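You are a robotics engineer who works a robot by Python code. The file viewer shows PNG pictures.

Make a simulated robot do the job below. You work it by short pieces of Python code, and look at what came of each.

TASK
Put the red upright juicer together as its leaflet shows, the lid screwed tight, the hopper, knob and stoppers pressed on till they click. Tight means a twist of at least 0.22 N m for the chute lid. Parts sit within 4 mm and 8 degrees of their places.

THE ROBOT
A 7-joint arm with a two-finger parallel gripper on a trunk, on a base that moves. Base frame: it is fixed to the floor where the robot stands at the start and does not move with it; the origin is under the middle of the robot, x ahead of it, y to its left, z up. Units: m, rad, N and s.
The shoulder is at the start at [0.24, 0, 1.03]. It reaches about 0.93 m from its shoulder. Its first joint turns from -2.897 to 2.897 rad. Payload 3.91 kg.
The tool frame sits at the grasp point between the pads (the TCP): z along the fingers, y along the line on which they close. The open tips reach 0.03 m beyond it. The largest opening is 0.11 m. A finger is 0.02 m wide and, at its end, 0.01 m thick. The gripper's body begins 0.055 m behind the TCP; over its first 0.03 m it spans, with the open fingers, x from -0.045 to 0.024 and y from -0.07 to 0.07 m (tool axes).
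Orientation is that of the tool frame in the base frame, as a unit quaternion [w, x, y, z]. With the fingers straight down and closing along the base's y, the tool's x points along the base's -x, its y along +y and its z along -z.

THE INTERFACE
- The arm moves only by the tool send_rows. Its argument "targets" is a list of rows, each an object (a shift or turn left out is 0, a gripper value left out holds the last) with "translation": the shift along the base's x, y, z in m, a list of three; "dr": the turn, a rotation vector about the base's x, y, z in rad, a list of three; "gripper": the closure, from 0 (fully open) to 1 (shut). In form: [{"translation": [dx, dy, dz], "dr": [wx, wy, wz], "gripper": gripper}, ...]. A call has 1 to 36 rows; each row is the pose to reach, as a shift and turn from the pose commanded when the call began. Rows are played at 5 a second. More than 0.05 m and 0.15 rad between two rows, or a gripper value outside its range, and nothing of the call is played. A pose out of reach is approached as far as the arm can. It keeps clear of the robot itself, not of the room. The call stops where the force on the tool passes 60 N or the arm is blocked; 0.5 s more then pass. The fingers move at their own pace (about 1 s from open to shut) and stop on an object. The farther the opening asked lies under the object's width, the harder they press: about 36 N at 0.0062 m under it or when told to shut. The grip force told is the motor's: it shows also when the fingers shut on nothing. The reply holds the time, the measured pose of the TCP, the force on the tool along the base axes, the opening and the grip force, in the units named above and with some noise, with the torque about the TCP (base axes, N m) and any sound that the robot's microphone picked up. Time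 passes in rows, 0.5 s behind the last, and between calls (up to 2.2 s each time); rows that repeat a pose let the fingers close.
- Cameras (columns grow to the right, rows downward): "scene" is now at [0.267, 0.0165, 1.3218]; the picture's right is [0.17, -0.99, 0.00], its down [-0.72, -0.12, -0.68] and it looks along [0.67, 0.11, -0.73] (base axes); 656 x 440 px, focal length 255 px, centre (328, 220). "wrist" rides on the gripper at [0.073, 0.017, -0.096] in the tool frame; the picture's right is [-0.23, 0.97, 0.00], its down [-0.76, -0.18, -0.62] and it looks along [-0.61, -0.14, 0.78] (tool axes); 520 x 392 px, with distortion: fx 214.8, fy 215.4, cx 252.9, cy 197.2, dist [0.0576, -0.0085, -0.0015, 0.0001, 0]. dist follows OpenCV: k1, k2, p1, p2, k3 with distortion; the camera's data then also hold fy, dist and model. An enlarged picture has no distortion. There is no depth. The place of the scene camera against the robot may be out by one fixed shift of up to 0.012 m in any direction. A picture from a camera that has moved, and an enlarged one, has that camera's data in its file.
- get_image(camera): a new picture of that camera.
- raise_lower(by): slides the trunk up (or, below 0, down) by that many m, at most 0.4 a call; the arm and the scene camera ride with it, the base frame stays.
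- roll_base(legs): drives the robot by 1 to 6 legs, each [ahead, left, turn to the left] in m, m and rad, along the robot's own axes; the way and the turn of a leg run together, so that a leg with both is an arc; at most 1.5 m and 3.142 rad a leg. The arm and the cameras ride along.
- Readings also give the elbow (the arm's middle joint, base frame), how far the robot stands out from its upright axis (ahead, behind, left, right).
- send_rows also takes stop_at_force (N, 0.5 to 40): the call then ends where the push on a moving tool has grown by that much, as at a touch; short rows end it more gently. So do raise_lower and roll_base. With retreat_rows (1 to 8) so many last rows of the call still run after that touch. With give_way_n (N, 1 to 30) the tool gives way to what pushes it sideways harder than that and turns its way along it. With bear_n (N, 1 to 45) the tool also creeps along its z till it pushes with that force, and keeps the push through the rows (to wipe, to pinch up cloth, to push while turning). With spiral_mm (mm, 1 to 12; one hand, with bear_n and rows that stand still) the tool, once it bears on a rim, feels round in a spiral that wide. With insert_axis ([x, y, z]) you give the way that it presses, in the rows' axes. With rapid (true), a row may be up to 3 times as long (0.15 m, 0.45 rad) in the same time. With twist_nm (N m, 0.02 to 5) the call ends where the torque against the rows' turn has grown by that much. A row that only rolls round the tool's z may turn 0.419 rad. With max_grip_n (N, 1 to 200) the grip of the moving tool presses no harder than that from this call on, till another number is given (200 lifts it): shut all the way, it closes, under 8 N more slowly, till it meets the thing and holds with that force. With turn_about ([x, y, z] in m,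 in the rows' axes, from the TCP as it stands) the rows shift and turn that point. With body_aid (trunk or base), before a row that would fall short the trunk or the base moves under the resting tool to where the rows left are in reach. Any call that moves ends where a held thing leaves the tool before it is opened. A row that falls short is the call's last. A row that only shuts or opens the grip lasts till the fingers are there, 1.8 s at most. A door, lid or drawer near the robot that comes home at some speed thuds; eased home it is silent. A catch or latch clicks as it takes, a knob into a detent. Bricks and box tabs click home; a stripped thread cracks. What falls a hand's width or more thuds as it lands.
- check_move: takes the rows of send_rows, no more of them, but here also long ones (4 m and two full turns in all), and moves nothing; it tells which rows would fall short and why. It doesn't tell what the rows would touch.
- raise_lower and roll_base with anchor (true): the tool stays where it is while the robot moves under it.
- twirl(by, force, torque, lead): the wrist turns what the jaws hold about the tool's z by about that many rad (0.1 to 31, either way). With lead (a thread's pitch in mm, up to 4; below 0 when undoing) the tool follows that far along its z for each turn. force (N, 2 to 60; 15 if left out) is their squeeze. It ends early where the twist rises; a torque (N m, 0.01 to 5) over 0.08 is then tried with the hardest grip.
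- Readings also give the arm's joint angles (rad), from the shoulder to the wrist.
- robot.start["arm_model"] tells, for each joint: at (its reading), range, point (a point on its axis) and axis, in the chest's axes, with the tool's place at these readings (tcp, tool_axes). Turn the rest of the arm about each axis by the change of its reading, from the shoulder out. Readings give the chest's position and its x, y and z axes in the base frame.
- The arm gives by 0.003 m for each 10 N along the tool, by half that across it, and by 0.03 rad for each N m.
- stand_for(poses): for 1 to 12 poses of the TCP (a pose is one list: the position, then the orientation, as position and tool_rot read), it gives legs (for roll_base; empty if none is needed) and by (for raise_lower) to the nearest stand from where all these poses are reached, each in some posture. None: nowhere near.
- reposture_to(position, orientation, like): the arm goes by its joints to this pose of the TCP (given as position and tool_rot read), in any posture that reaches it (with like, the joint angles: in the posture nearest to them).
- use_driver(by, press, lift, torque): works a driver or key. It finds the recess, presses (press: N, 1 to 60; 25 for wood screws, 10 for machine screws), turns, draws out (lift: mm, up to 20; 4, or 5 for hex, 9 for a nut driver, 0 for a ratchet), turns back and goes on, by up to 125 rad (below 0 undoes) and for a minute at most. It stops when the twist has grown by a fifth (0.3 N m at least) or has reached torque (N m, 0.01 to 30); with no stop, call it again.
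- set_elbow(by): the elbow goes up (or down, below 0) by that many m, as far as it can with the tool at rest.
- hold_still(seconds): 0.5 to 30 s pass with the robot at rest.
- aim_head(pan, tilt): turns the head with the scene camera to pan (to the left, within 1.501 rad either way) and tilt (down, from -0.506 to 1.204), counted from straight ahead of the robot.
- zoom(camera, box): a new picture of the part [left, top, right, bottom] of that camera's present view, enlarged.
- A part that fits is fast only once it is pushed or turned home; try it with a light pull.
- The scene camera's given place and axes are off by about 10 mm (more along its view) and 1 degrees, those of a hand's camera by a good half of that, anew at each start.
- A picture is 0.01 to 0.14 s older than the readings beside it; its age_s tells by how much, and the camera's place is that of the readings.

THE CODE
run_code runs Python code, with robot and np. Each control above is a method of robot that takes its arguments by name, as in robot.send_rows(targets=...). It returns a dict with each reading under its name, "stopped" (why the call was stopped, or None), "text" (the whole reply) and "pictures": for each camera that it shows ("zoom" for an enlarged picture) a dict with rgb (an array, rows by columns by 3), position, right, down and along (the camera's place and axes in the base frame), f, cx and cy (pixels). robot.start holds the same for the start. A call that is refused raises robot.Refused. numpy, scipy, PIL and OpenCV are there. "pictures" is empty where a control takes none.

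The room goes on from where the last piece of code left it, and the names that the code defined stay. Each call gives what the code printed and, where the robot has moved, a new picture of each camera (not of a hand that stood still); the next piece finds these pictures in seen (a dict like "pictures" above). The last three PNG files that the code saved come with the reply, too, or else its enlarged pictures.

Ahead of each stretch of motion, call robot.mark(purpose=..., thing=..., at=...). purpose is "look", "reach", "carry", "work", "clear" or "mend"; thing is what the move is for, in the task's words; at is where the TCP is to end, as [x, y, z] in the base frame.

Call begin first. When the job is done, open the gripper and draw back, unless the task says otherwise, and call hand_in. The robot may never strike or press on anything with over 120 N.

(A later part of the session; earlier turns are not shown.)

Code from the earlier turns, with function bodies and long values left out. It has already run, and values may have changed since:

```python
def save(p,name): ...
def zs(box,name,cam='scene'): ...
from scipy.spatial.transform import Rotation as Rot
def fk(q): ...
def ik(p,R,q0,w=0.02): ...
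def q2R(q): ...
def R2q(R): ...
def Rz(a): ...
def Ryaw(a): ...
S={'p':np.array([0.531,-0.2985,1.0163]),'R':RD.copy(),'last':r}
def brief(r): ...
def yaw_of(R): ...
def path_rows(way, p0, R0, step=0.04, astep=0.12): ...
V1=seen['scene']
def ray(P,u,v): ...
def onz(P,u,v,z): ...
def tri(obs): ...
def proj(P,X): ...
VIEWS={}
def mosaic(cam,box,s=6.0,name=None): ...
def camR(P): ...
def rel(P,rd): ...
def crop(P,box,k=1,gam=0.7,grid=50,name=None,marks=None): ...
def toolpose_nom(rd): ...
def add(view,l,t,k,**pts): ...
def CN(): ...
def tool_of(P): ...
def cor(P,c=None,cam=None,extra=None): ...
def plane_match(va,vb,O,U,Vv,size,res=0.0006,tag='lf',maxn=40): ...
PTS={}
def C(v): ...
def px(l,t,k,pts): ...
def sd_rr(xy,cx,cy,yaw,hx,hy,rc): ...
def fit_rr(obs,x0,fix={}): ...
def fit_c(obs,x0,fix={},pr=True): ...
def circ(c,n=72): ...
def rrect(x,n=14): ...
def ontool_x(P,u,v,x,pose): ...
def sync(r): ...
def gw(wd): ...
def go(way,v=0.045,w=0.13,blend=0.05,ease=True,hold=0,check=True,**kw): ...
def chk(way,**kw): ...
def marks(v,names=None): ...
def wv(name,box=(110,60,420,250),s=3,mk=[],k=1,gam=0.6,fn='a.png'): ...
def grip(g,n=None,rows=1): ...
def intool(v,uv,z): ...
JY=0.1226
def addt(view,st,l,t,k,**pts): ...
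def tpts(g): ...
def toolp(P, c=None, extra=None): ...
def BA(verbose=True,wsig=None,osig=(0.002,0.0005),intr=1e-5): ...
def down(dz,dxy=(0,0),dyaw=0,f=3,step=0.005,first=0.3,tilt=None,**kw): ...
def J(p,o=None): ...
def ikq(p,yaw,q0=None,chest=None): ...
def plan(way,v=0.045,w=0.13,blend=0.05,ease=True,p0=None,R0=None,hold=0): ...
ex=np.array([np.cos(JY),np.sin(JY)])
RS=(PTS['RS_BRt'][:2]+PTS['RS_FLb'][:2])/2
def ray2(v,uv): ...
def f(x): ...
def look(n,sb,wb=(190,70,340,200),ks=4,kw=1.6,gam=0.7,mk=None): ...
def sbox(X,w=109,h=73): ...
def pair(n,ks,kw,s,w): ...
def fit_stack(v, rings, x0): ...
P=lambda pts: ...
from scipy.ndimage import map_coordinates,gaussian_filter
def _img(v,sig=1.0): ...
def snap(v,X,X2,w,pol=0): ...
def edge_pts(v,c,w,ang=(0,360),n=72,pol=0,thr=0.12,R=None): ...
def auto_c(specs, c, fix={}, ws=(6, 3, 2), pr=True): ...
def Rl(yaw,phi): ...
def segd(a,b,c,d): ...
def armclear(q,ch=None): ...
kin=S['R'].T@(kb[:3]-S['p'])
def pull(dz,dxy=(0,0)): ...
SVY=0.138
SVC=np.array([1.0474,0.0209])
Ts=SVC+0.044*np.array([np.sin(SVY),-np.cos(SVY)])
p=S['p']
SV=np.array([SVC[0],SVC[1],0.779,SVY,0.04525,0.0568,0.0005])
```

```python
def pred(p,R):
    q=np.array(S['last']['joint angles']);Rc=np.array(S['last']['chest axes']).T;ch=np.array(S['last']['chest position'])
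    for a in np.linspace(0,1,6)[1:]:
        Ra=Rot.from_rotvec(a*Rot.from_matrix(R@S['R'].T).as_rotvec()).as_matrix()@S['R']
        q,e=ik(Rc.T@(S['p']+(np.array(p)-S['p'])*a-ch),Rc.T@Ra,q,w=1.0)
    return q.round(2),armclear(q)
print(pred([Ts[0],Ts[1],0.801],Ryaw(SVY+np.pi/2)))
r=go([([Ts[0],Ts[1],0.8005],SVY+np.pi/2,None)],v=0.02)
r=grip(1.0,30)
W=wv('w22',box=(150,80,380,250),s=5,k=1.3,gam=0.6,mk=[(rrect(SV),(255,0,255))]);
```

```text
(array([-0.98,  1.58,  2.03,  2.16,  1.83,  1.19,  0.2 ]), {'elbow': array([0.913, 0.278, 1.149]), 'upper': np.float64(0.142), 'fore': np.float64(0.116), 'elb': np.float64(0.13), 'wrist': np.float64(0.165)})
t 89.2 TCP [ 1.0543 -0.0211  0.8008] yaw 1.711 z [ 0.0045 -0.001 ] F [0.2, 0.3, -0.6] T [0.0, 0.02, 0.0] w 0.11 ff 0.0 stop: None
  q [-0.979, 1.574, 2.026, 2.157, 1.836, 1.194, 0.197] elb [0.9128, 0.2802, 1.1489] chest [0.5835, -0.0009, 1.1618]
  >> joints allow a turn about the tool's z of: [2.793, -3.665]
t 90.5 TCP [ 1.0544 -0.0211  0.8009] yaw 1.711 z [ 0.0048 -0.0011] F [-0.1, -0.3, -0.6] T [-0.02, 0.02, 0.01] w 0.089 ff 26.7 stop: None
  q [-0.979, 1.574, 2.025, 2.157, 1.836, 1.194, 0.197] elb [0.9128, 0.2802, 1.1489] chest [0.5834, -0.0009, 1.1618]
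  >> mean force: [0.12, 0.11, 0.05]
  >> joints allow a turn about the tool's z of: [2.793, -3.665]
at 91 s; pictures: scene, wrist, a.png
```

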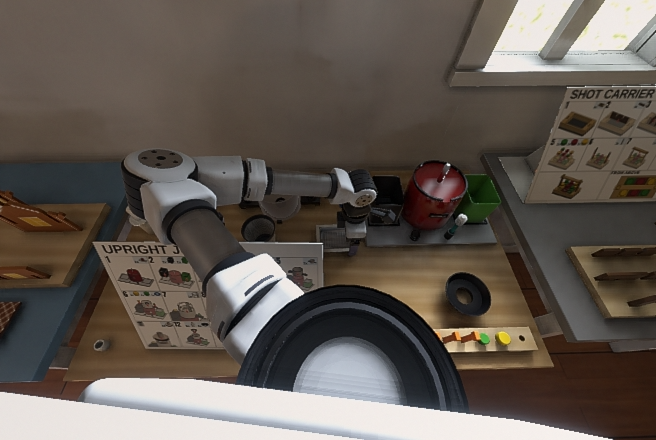

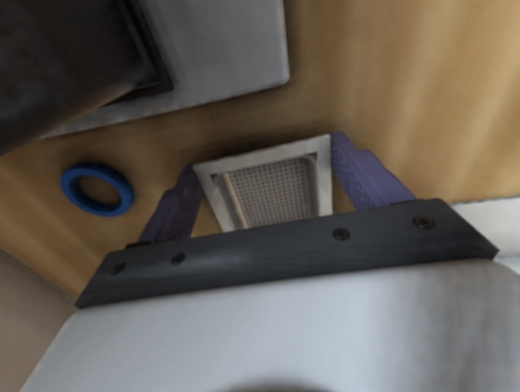

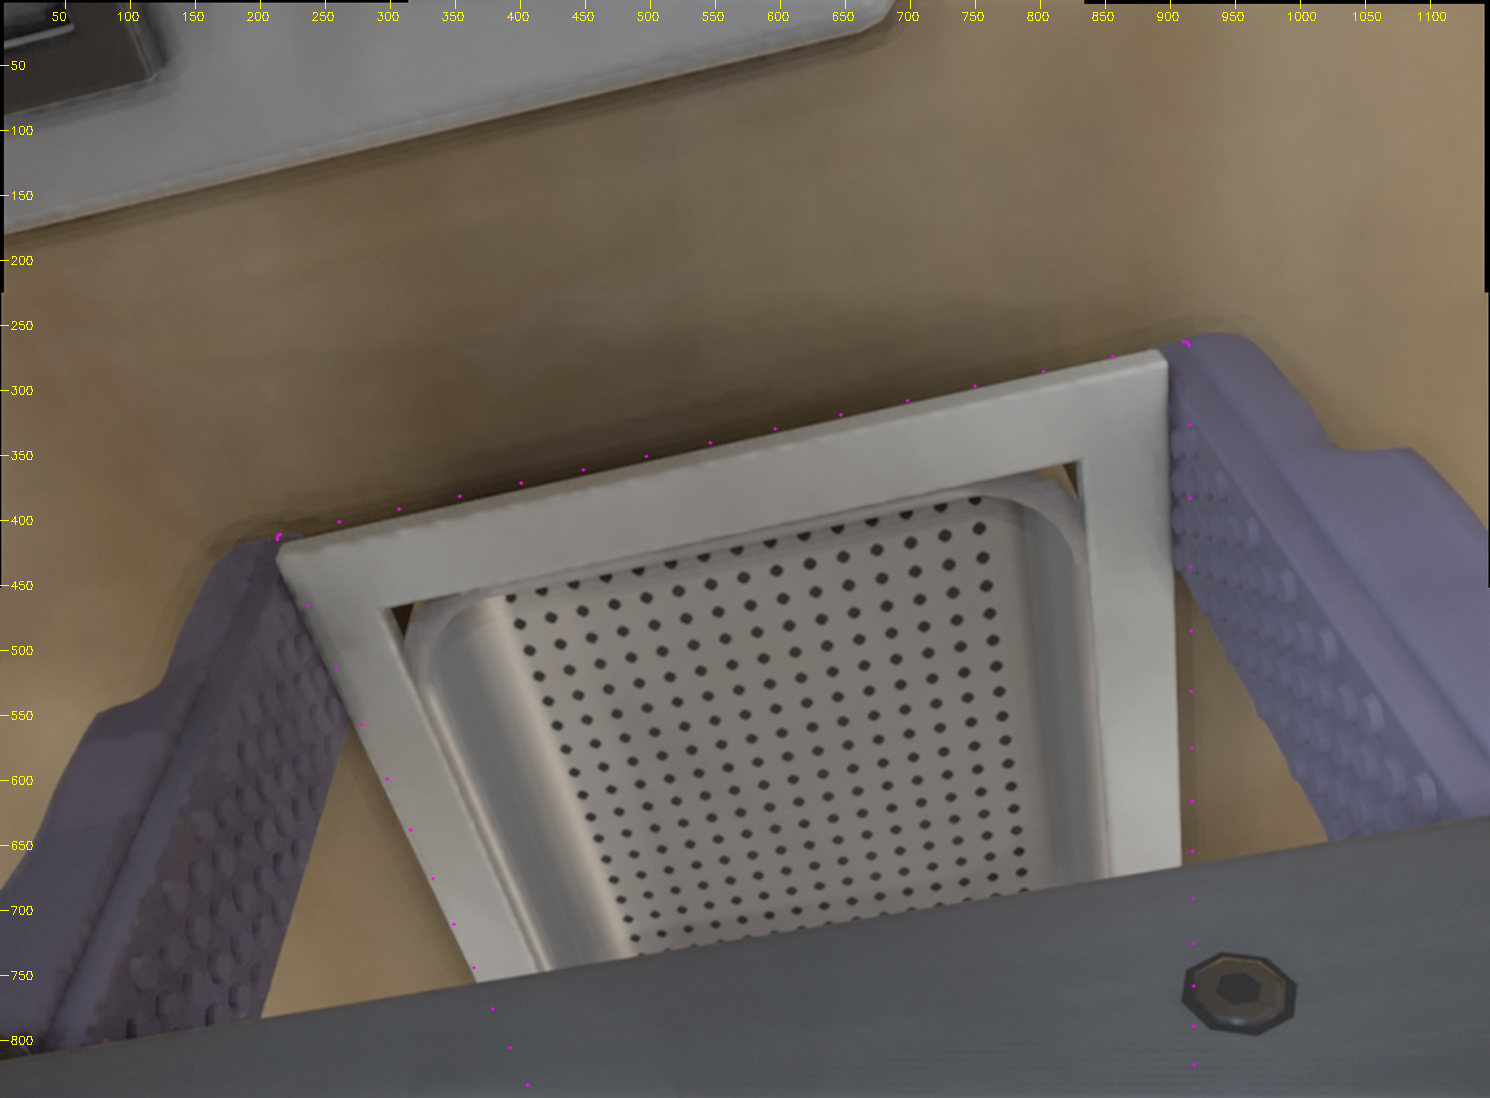

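```python
M=mosaic('scene',[425,150,535,260],name='s22')
def edge_rr(v,x,w,sel=None,pol=0,thr=0.12):
    X=rrect(x,20);T=np.roll(X,-1,0)-np.roll(X,1,0);P=C(v);uv=proj(P,X);tg=proj(P,X+1e-2*T)-uv;nr=np.c_[tg[:,1],-tg[:,0]];nr/=np.linalg.norm(nr,axis=1)[:,None]
    G=_img(v);H_,W_=G.shape[:2];s=np.arange(-w-1,w+1.01,0.25);out=[];L=(X[:,:2]-x[:2])@Rz(x[3])[:2,:2]
    for p,d,l in zip(uv,nr,L):
        q=p+s[:,None]*d
        if q.min()<2 or q[:,0].max()>W_-3 or q[:,1].max()>H_-3 or (sel and not sel(l)): continue
        pr=np.stack([map_coordinates(G[...,k],[q[:,1],q[:,0]],order=1) for k in range(3)],1);g=np.linalg.norm((pr[8:]-pr[:-8])/2,axis=1)/1.732;i=int(np.argmax(g))
        if g[i]>thr and 0<i<len(g)-1: out.append(tuple(p+s[i+4]*d))
    return out
G2=np.array([RS[0],RS[1],0.8725,JY,0.0538,0.0415,0.011])
crop(M,[150,110,520,480],4,0.7,name='c.png',marks=[(proj(C('s22'),rrect(G2)),(255,0,255))]);
zs_=0.8009-0.778
c1,c2=[intool('w22',uv,zs_) for uv in px(0,0,1.3,[(277,562),(1167,362)])];print(c1,c2)
sx=(c1[0]+c2[0])/2-0.0565;T=RS-sx*ex;py=JY+np.pi;print(sx,T)
robot.mark(purpose='carry',thing='sieve',at=[T[0],T[1],0.899])
p=S['p']
r=go([(p+[0,0,0.11],1.75,None),([1.075,-0.12,1.0],2.4,None),([1.12,-0.36,1.0],py,None),([T[0],T[1]-0.008,0.995],py,None),([T[0],T[1]-0.002,0.95],py,None),([T[0],T[1],0.9215],py,None)],blend=0.03)
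look(23,[425,140,535,250],wb=(150,80,380,250),ks=2.5,kw=1.2,gam=0.7,mk=rrect(G2))
```

```text
[ 0.0109 -0.0454  0.0229] [0.0118 0.0449 0.0229]
-0.04512029318736627 [ 1.2441 -0.3759]
t 95.0 TCP [ 1.2435 -0.3781  0.9214] yaw -3.019 z [-0.0051 -0.003 ] F [0.0, -0.6, 0.4] T [0.01, 0.02, -0.01] w 0.089 ff 27.2 stop: None
  q [0.145, 1.644, 1.843, 0.922, 1.339, 1.401, -1.159] elb [1.036, -0.0903, 1.1817] chest [0.5835, -0.0009, 1.1619]
  >> joints allow a turn about the tool's z of: [4.189, -1.92]
at 95 s; pictures: scene, wrist, c.png, a.png, b.png
```

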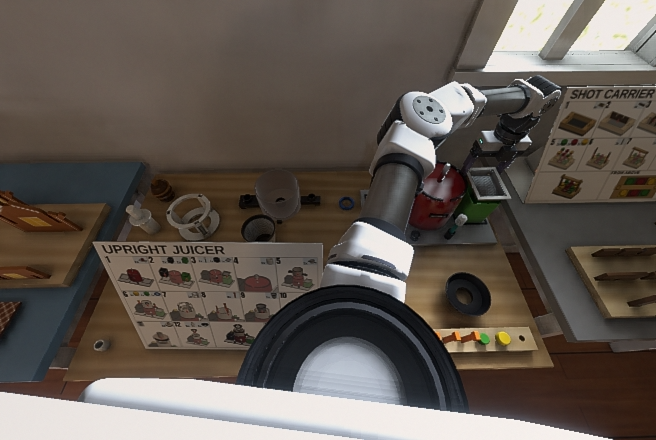

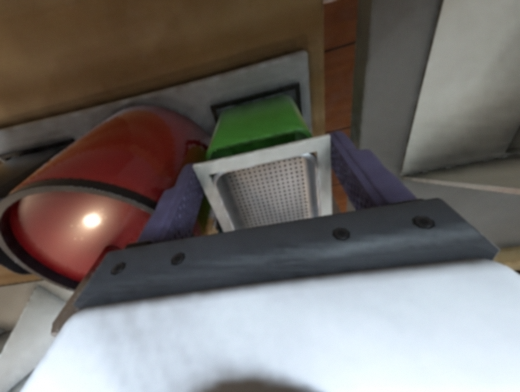

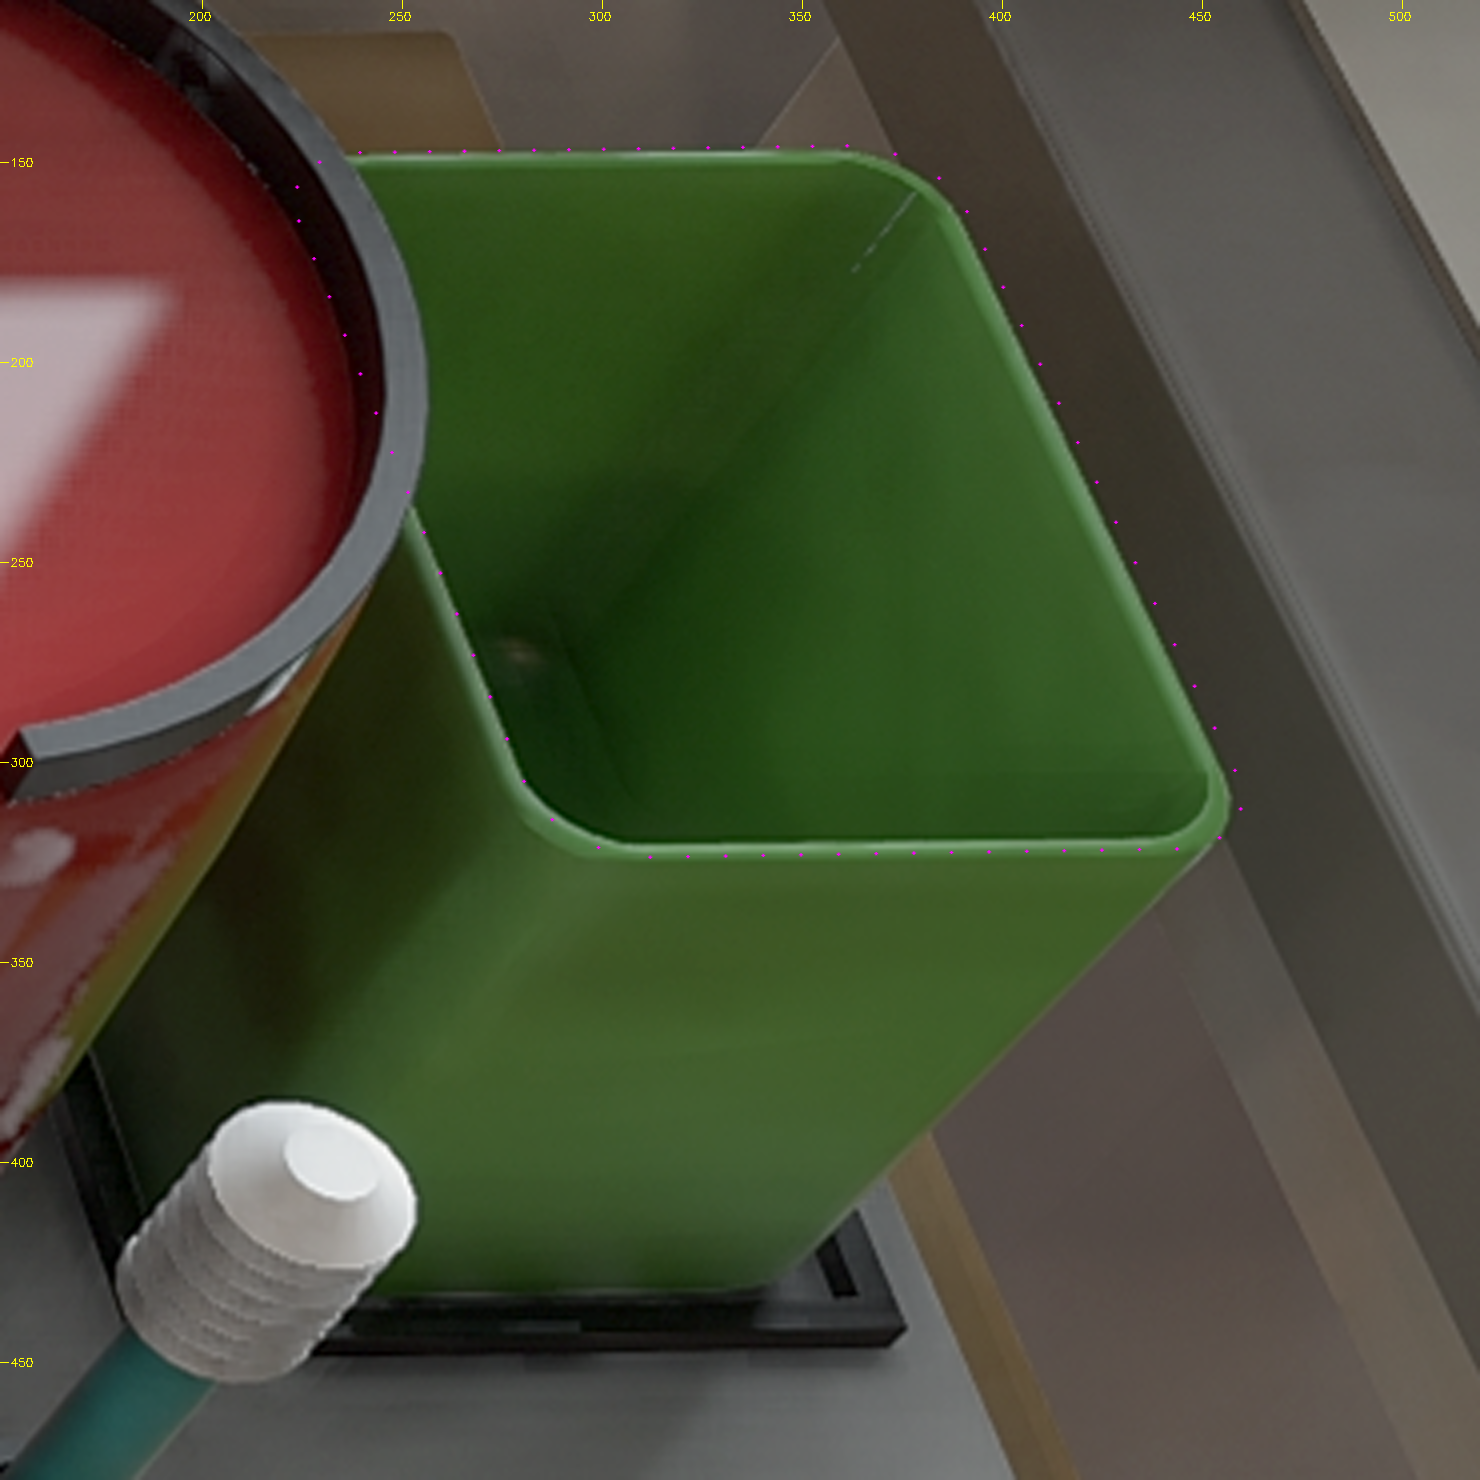

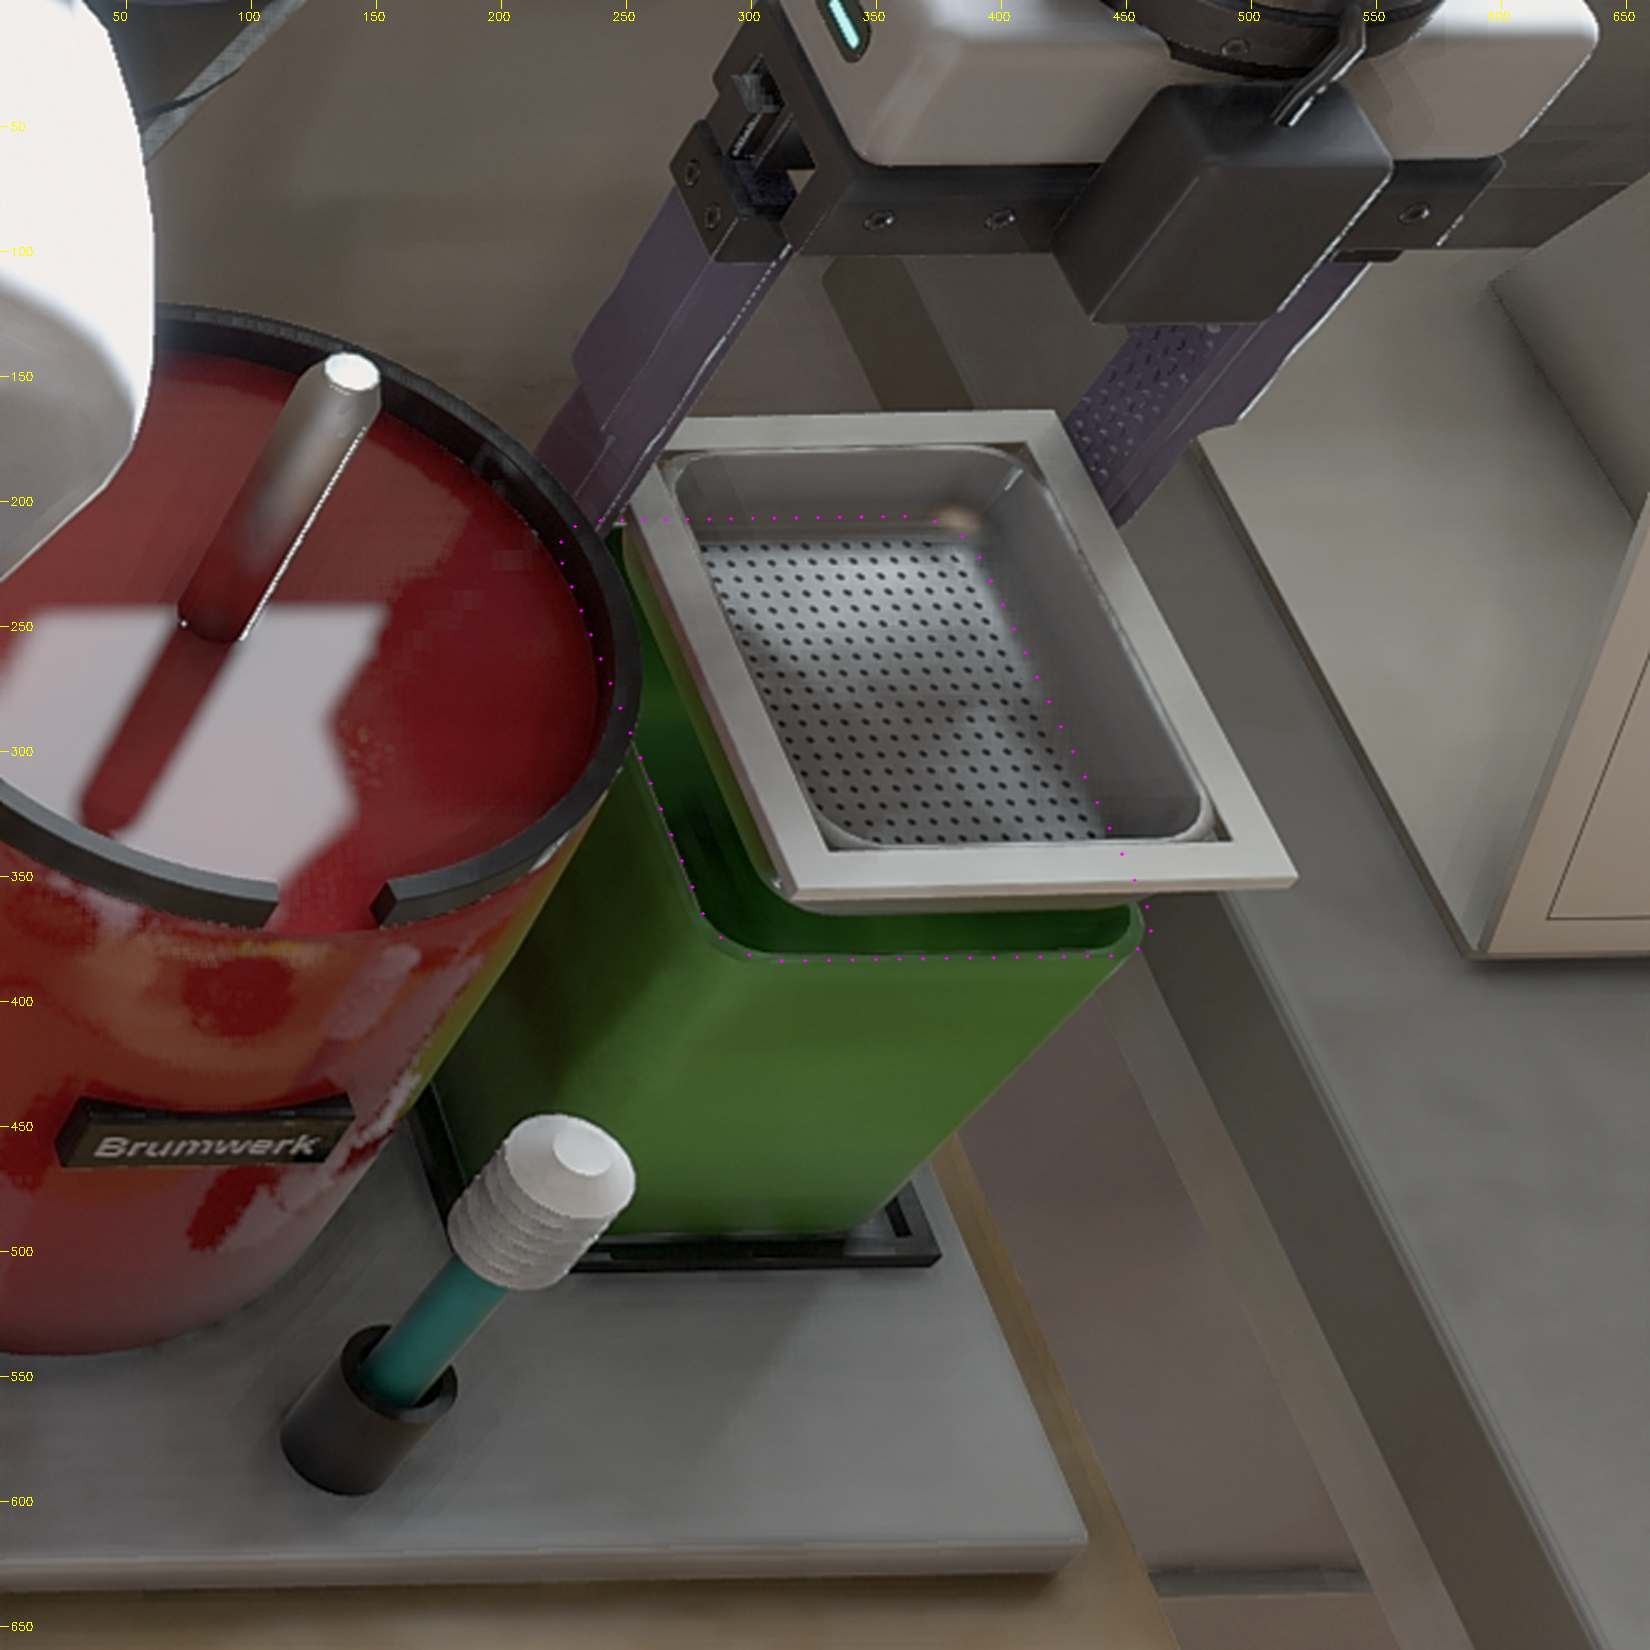

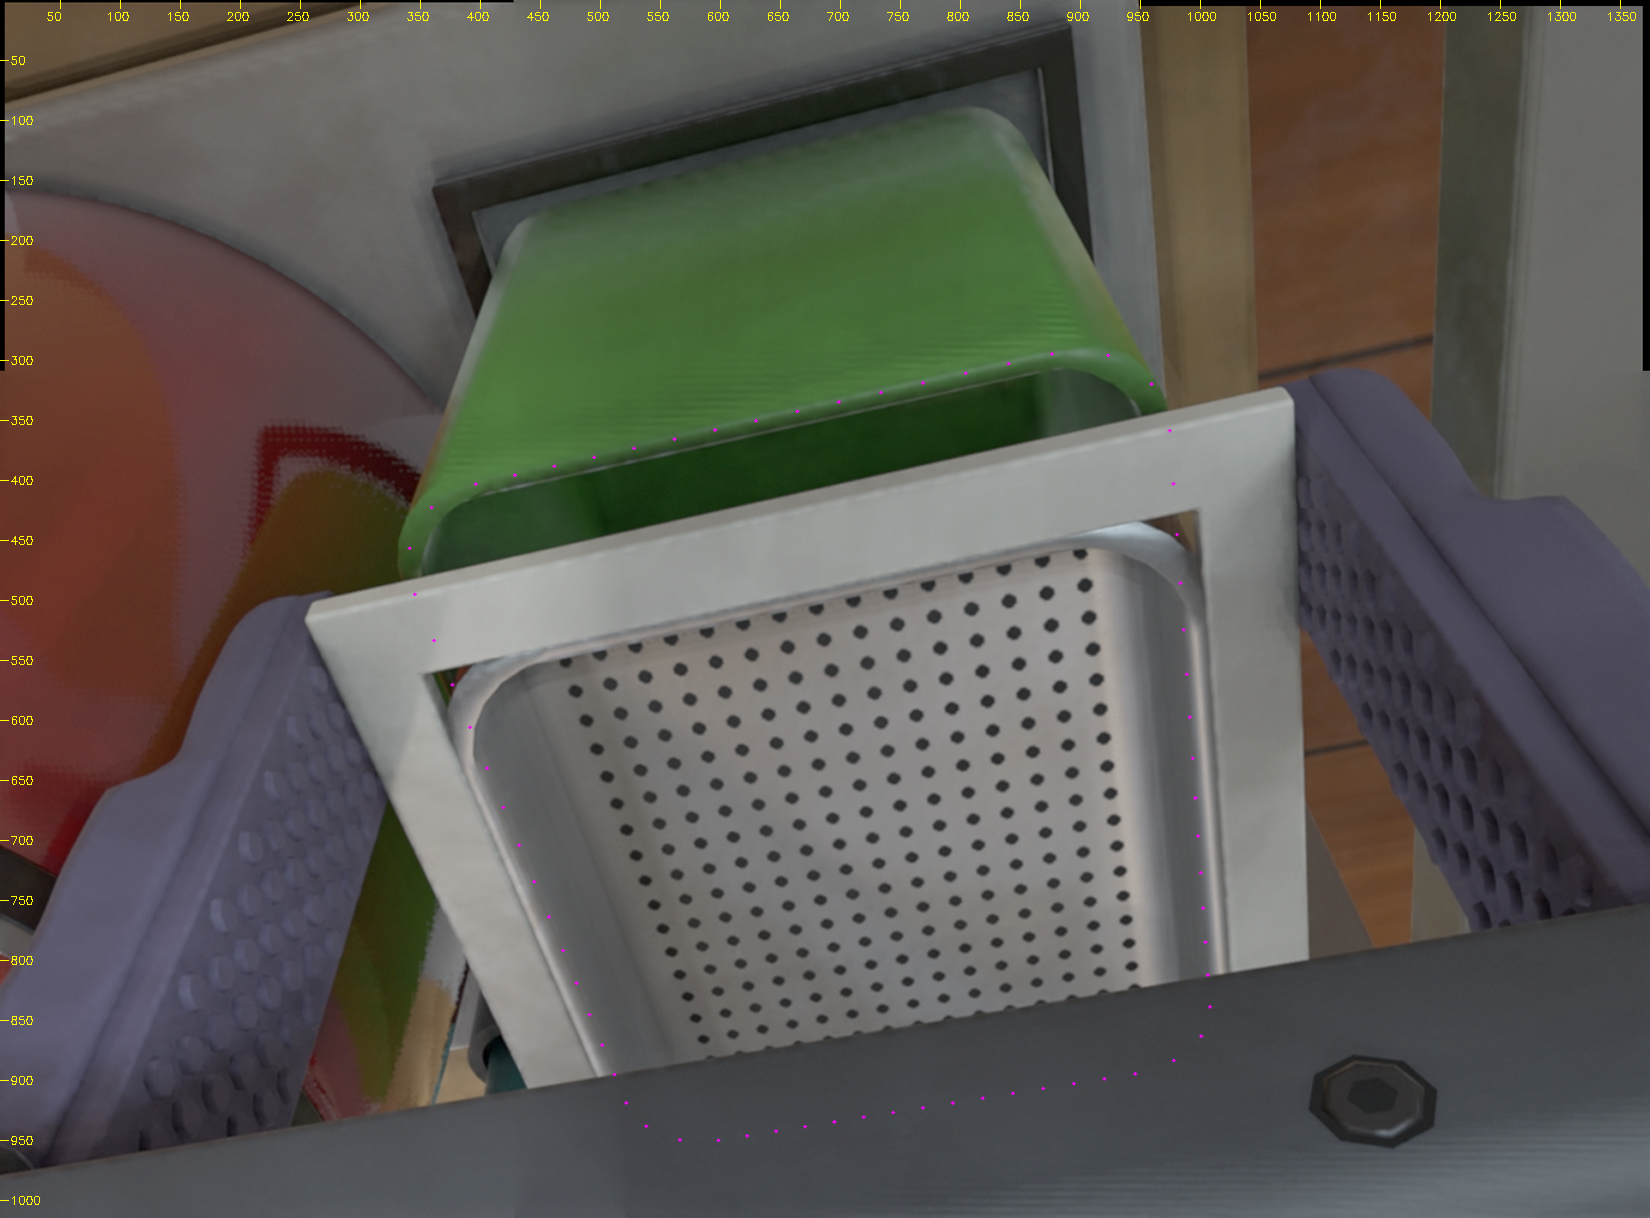

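```python
br=pair(23,2.5,1.2,(1053,410),(1293,402));print(br)
zz=S['p'][2]-0.0229
c=[onz(C('s23'),*uv,zz) for uv in px(0,0,2.5,[(797,890),(1298,877),(1053,410)])];print([J(x,RS).round(1) for x in c],'centre',J((c[0]+c[2])/2,RS))
c=[onz(C('w23'),*uv,zz) for uv in px(0,0,1.2,[(306,620),(1293,402)])];print([J(x,RS).round(1) for x in c])
ob=[('s22',px(150,110,4,[(420,155),(800,151),(1000,290),(1180,660),(700,857),(1100,850),(420,560),(500,750)]))]
G2=fit_rr(ob,G2,fix=dict(z=0.8725,rc=0.011));print(J(G2,RS))
ob=[('w23',px(0,0,1.2,[(520,470),(1020,358),(398,550),(415,505),(1110,352),(1165,400)]))]
g=fit_rr(ob,G2,fix=dict(z=0.8725,rc=0.011,hx=0.0538));print(J(g,RS))
```

```text
(array([ 1.2609, -0.4207,  0.8993]), [0.0004, 0.0004])
[array([-57. ,  41.9]), array([-55.8, -48.3]), array([ 57. , -46.8])] centre [ 0.0078 -2.4629]
[array([55.4, 43. ]), array([ 55.7, -47.1])]
{'cx': np.float64(1.1988), 'cy': np.float64(-0.3804), 'z': np.float64(0.8725), 'yaw': np.float64(0.1258), 'hx': np.float64(0.0535), 'hy': np.float64(0.0421), 'rc': np.float64(0.011)} res [ 0.2 -0.2 -0.1  0.1 -0.   0.   0.2 -0.2]
[-0.4149  0.9914]
{'cx': np.float64(1.1996), 'cy': np.float64(-0.3807), 'z': np.float64(0.8725), 'yaw': np.float64(0.1171), 'hx': np.float64(0.0538), 'hy': np.float64(0.0422), 'rc': np.float64(0.011)} res [-0.2  0.  -0.1  0.3  0.  -0. ]
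[0.3956 0.6773]
at 95 s; pictures: none, as the robot has not moved
```

```python
r=down(0.028,(0.0003,0.003),-0.007,f=3,step=0.004,first=0.15)
look(24,[425,150,535,250],wb=(150,80,380,250),ks=2.2,kw=0.8,gam=0.7,mk=rrect(G2))
```

```text
t 97.2 TCP [ 1.2417 -0.3734  0.8975] yaw -3.028 z [-0.0062 -0.0019] F [0.2, 0.9, 0.3] T [0.01, -0.02, 0.03] w 0.089 ff 27.2 stop: stopped in row 7: the force on the tool changed by as much as was asked; the commanded pose now lies on the row's line, as far along as the tool got
  q [0.136, 1.613, 1.857, 0.929, 1.356, 1.368, -1.152] elb [1.038, -0.0849, 1.1696] chest [0.5833, -0.0009, 1.1618]
  >> joints allow a turn about the tool's z of: [4.014, -1.92]
  >> stopped in row 7: the force on the tool changed by as much as was asked; the commanded pose now lies on the row's line, as far along as the tool got
at 97 s; pictures: scene, wrist, a.png, b.png
```

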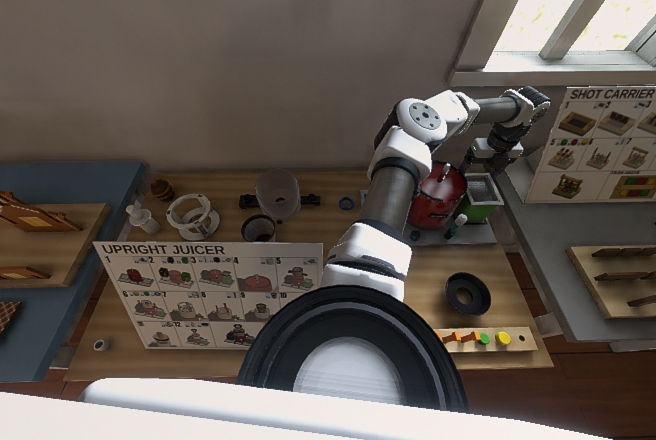

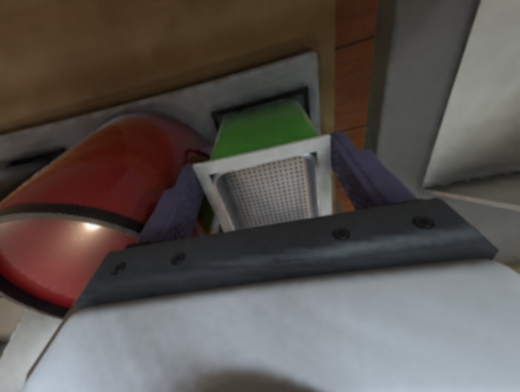

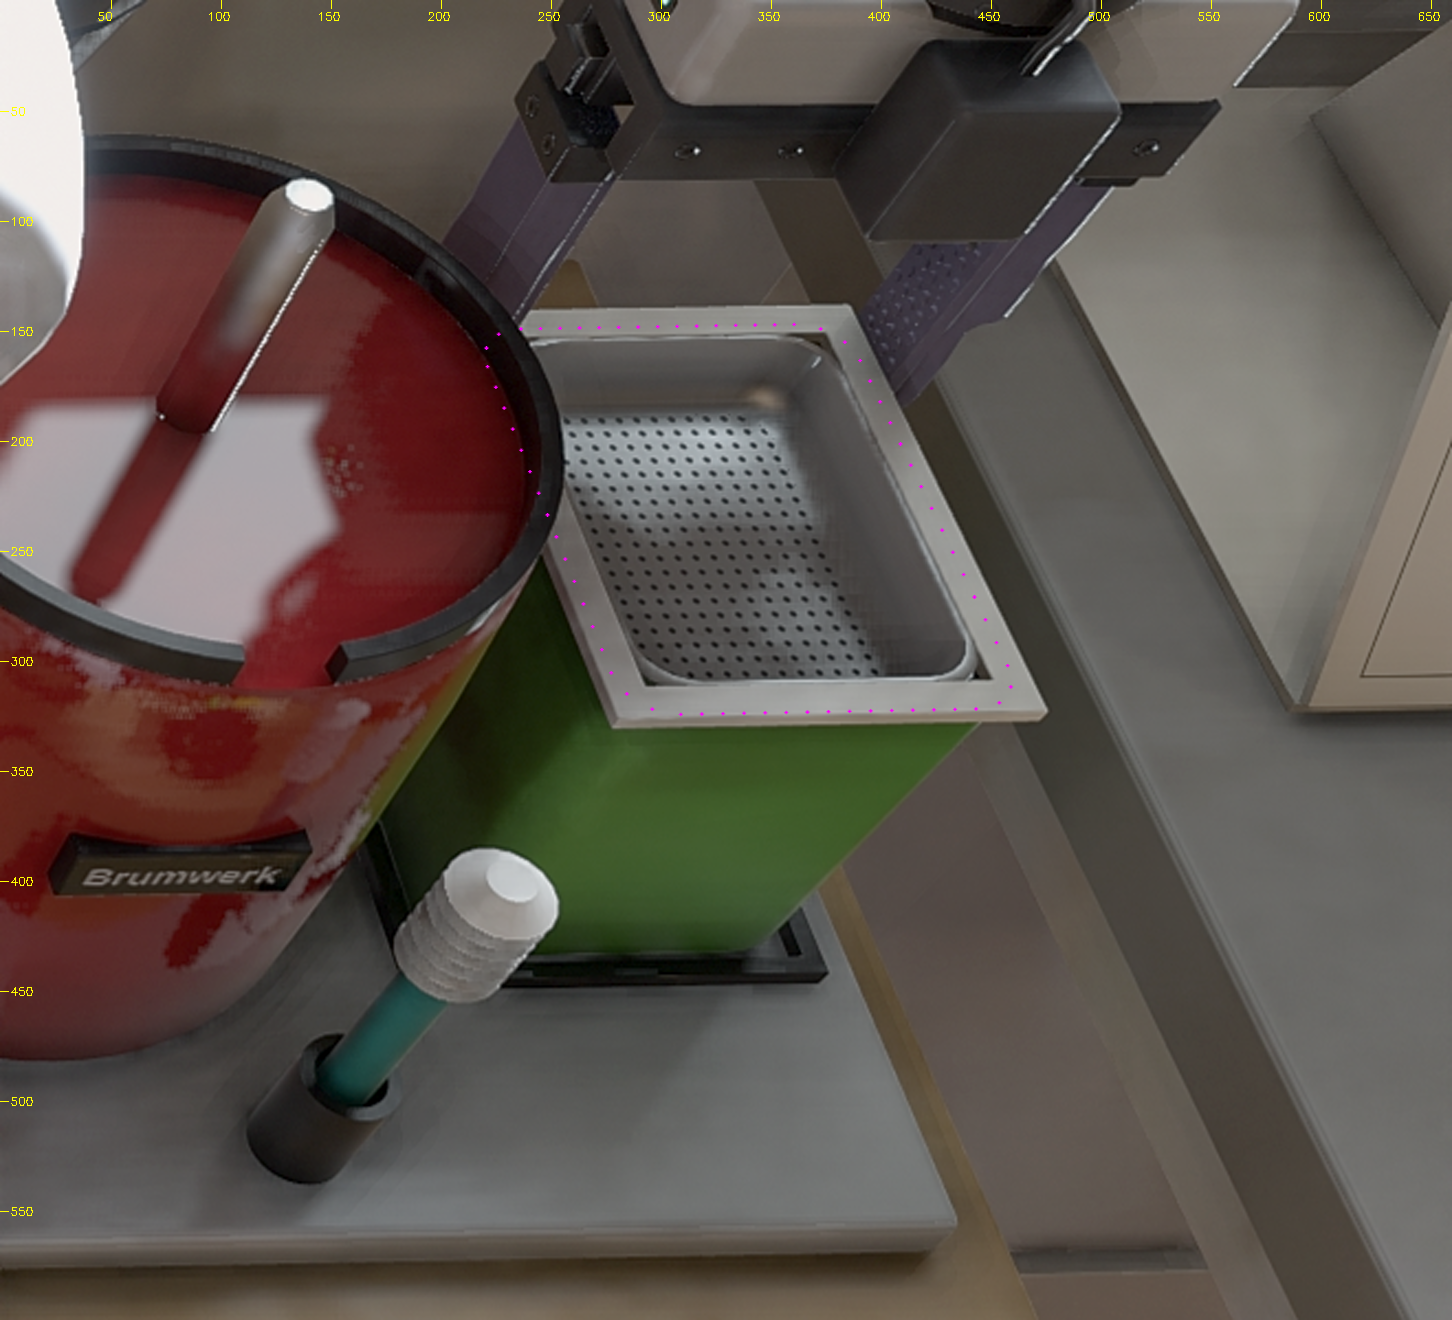

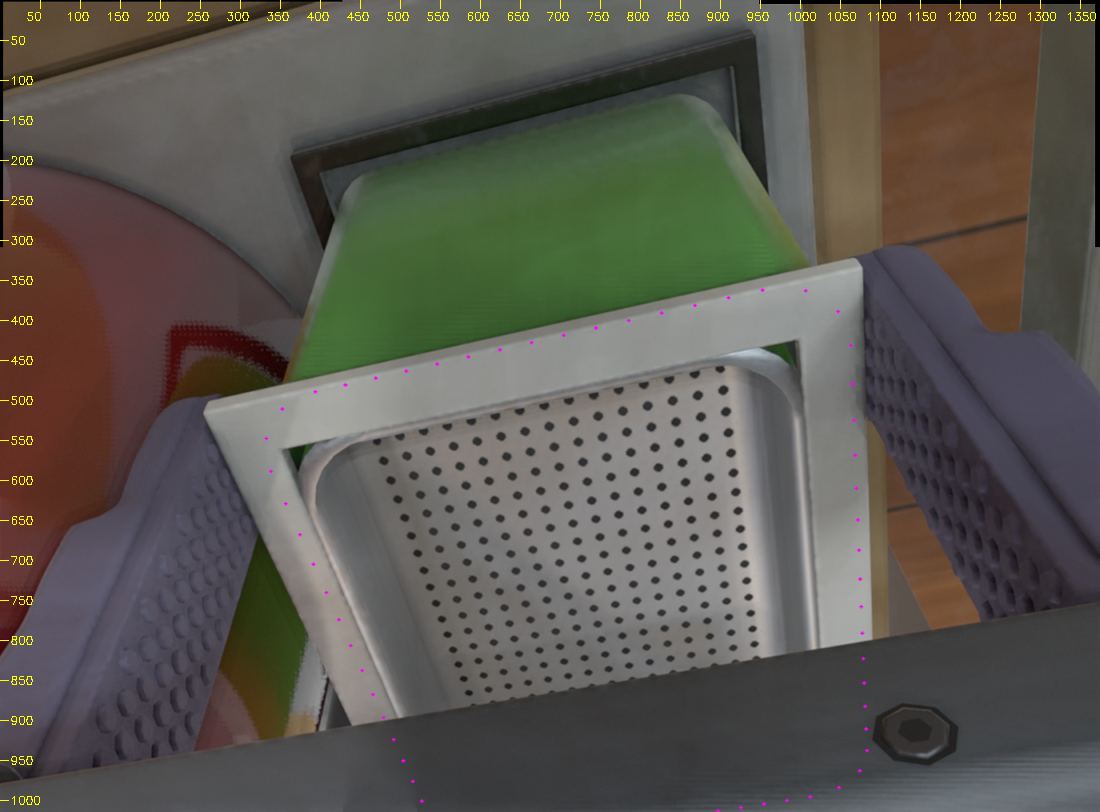

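```python
SL=PTS['sleeve'];print(SL)
robot.mark(purpose='clear',thing='sieve',at=[1.24,-0.38,0.99])
r=grip(gw(0.096));p=S['p']
way=[(p+[0,-0.002,0.06],None,None),(p+[-0.02,-0.005,0.13],None,None),([1.06,-0.05,1.09],3.35,gw(0.05)),([0.86,0.42,1.11],3.6,None),([SL[0]+0.01,SL[1],1.0],3.7,None),([SL[0],SL[1],0.845],3.7,None)]
robot.mark(purpose='reach',thing='sleeve',at=[SL[0],SL[1],0.80])
r=go(way,blend=0.05)
W=wv('w25',box=(200,70,330,180),s=6,k=1.5,gam=0.7,mk=[(circ([SL[0],SL[1],SL[2],0.013]),(255,0,255))]);
```

```text
[0.709  0.5462 0.7814]
t 98.0 TCP [ 1.2417 -0.3734  0.8975] yaw -3.028 z [-0.0063 -0.0018] F [1.1, 0.3, 0.7] T [-0.05, 0.02, 0.02] w 0.0962 ff 0.0 stop: None
  q [0.136, 1.613, 1.857, 0.929, 1.356, 1.368, -1.152] elb [1.038, -0.0849, 1.1696] chest [0.5834, -0.0009, 1.1619]
  >> mean force: [-0.26, 0.09, 0.25]
  >> joints allow a turn about the tool's z of: [4.014, -1.92]
NOT SENT: would fall short: row 23, 24, 25, 26, 27, 28, 29, 30, 31, 32 (row 23: the arm would meet the robot's body; short by 0.039 m and 0.017 rad; another posture of the arm reaches the last pose; with body_aid the robot looks for a place from which the rows are in reach)
at 98 s; pictures: scene, wrist, a.png
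```

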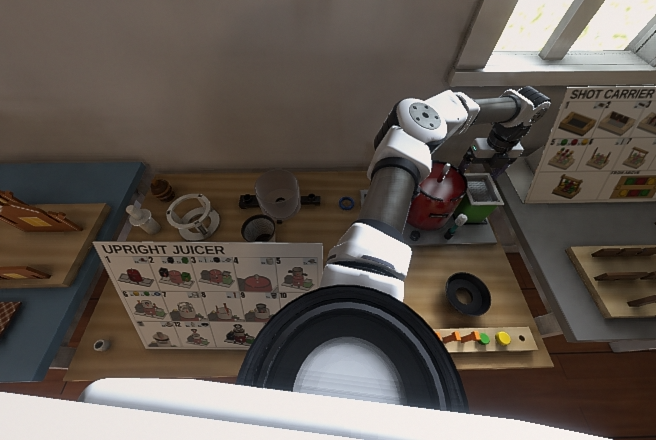

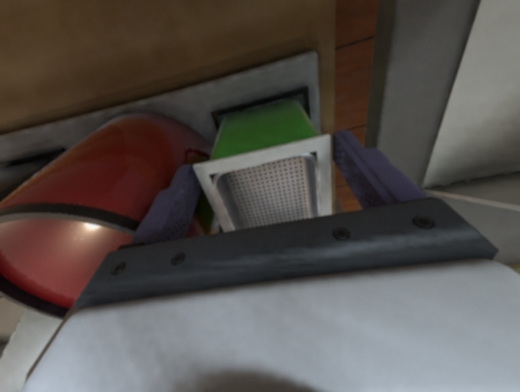

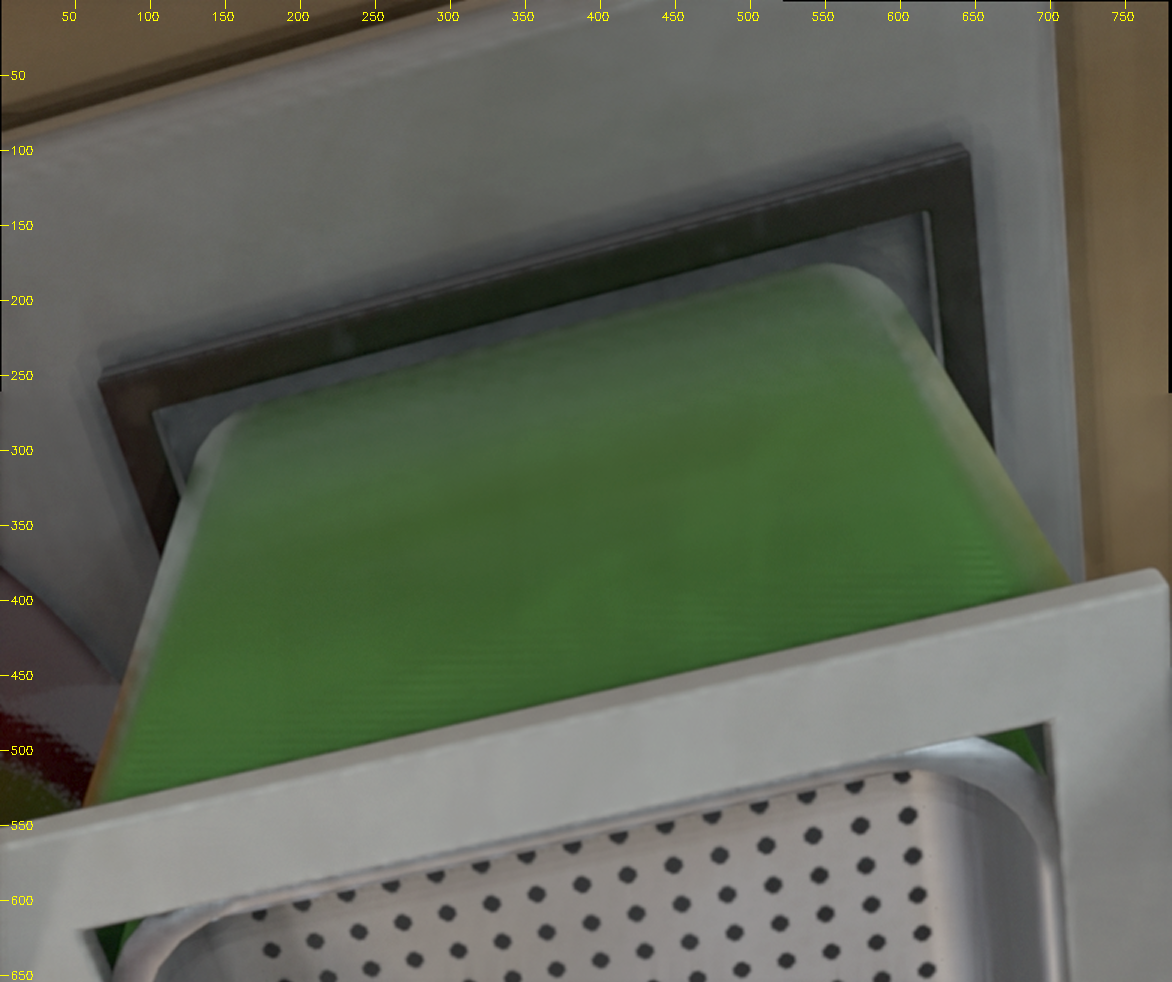

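```python
Sg=cor(robot.get_image(camera='scene')['pictures']['scene'],cam='scene')
print('sill',tri([(cor(V1,cam='scene'),401.5,88),(Sg,447,80)]),tri([(cor(V1,cam='scene'),403,94),(Sg,448,87)]))
q=np.array(S['last']['joint angles'])
bx=np.array([0.4433,-0.001]);
for h in (0.5,0.6,0.7):
    ch=np.r_[bx+0.14*np.array([np.cos(h),np.sin(h)]),1.163];Rc=Rz(h);print('heading',h)
    for nm,p,yw in (('sleeve',[0.709,0.546,0.80],3.7),('sleeveUp',[0.72,0.546,1.08],3.7),('auger',[1.157,0.596,0.875],3.0),('lid',[0.825,-0.068,0.83],1.0),('lidtop',[1.183,-0.248,1.10],1.0),('pushertop',[1.183,-0.248,1.21],1.0)):
        pl=Rc.T@(np.array(p)-ch);hd=np.arctan2(pl[1],pl[0]-0.1);q0=np.array([-hd-0.6,1.7,1.9,1.6,1.4,1.25,1.87+(hd+0.23)-(yw-h-0.12)])
        qq,e=ik(pl,Rc.T@Ryaw(yw),q0,w=1.0);print('  ',nm,qq.round(2),round(e,4))
print(robot.stand_for(poses=[[0.709,0.546,0.80]+R2q(Ryaw(3.7)),[1.157,0.596,0.875]+R2q(Ryaw(3.0)),[0.825,-0.068,0.83]+R2q(Ryaw(1.0)),[1.183,-0.248,1.10]+R2q(Ryaw(1.0))])['text'])
```

```text
sill (array([ 1.347 , -0.2227,  1.0951]), [0.0035, 0.0035]) (array([ 1.3676, -0.2388,  1.066 ]), [0.0026, 0.0026])
heading 0.5
   sleeve [-1.82  1.67  2.08  1.95  1.66  1.07 -0.18] 0.0004
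   sleeveUp [-1.97  1.97  1.5   1.98  1.17  1.48 -0.07] 0.0003
   auger [-0.61  1.55  1.87  0.71  1.35  1.36  0.55] 0.0018
   lid [ 0.16  1.7   2.12  2.54  1.96  1.16 -0.1 ] 0.0009
   lidtop [0.56 1.91 1.71 1.07 1.21 1.61 1.03] 0.0007
   pushertop [0.65 2.02 1.67 0.83 1.17 1.8  1.13] 0.0013
heading 0.6
   sleeve [-1.71  1.68  2.08  2.01  1.7   1.06 -0.26] 0.0005
   sleeveUp [-1.86  1.97  1.47  2.04  1.17  1.48 -0.13] 0.0004
   auger [-0.49  1.56  1.87  0.76  1.36  1.35  0.5 ] 0.0016
   lid [ 0.31  1.71  2.1   2.47  1.91  1.14 -0.08] 0.0008
   lidtop [0.75 1.88 1.73 0.92 1.23 1.64 1.09] 0.001
   pushertop [0.88 2.   1.71 0.63 1.21 1.83 1.21] 0.0023
heading 0.7
   sleeve [-1.59  1.68  2.09  2.06  1.72  1.06 -0.34] 0.0005
   sleeveUp [-1.75  1.96  1.45  2.09  1.17  1.48 -0.2 ] 0.0004
   auger [-0.37  1.56  1.87  0.77  1.36  1.35  0.46] 0.0015
   lid [ 0.45  1.72  2.08  2.41  1.86  1.12 -0.04] 0.0008
   lidtop [0.96 1.86 1.75 0.72 1.25 1.66 1.17] 0.0017
   pushertop [1.14 1.96 1.76 0.35 1.26 1.86 1.34] 0.008
legs: [[0.075, 0.15, 0.0], [0.0, 0.0, 0.262]]
by: 0.0
at 98 s; pictures: scene, wrist
```

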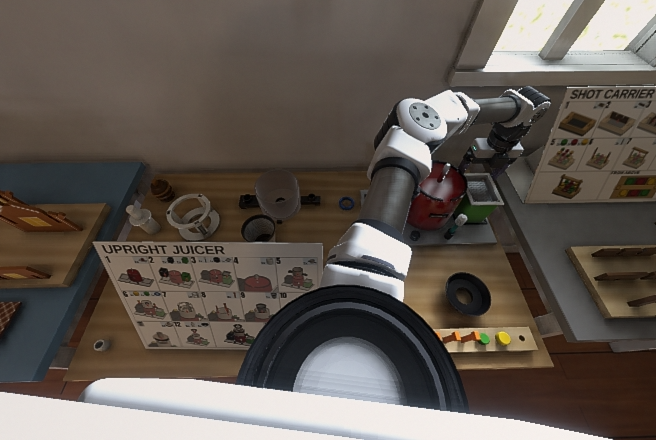

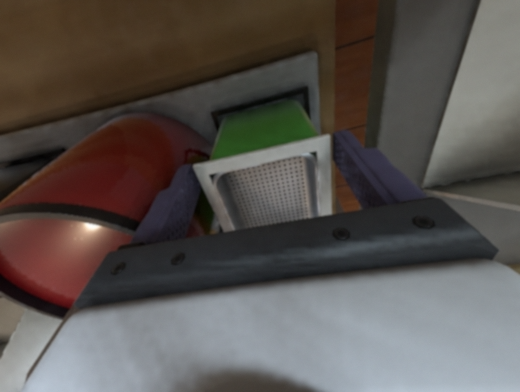

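```python
p=S['p']
robot.mark(purpose='clear',thing='sieve',at=[1.05,-0.25,1.0])
r=go([(p+[0,-0.002,0.06],None,None),([1.14,-0.37,1.0],None,None),([1.05,-0.25,1.0],3.2,gw(0.05))],blend=0.02)
robot.mark(purpose='reach',thing='sleeve',at=[SL[0],SL[1],0.80])
r=sync(robot.roll_base(legs=[[0,0,0.6]]));S['yaw']+=(yaw_of(S['R'])-S['yaw']+np.pi)%(2*np.pi)-np.pi;print(r['robot x, y, heading'],S['yaw'])
r=sync(robot.aim_head(pan=-0.55,tilt=0.95))
way=[([1.04,0.45,0.99],3.8,None),([0.86,0.575,0.96],3.8,None),([SL[0]+0.01,SL[1]+0.002,0.91],3.8,None),([SL[0],SL[1],0.845],3.8,None)]
chk(way)
```

```text
t 100.2 TCP [ 1.0523 -0.2507  1.0009] yaw -3.079 z [ 0.0061 -0.004 ] F [0.4, 0.2, 0.3] T [-0.01, 0.0, -0.01] w 0.0506 ff 0.0 stop: None
  q [-0.414, 1.901, 1.663, 2.009, 1.312, 1.349, -1.618] elb [1.0089, 0.103, 1.2736] chest [0.5835, -0.0005, 1.1598]
  >> joints allow a turn about the tool's z of: [4.538, -1.396]
t 102.2 TCP [1.0855 0.1387 1.001 ] yaw -2.476 z [ 0.0049 -0.0013] F [-0.1, 0.1, -0.6] T [-0.02, -0.02, 0.02] w 0.0501 ff 0.1 stop: None
  q [-0.414, 1.899, 1.663, 2.005, 1.309, 1.351, -1.614] elb [0.8494, 0.4042, 1.2758] chest [0.5596, 0.079, 1.1621]
[0.4445, -0.0033, 0.6] 3.8069001517249266
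t 103.6 TCP [1.0873 0.1375 1.0005] yaw -2.475 z [ 0.0062 -0.0001] F [0.0, 0.6, -0.3] T [0.03, -0.02, -0.02] w 0.0501 ff 0.0 stop: None
  q [-0.414, 1.901, 1.663, 2.005, 1.309, 1.351, -1.616] elb [0.8494, 0.4042, 1.2758] chest [0.5598, 0.0787, 1.1621]
18 rows: every row is in reach
at 104 s; pictures: scene, wrist
```

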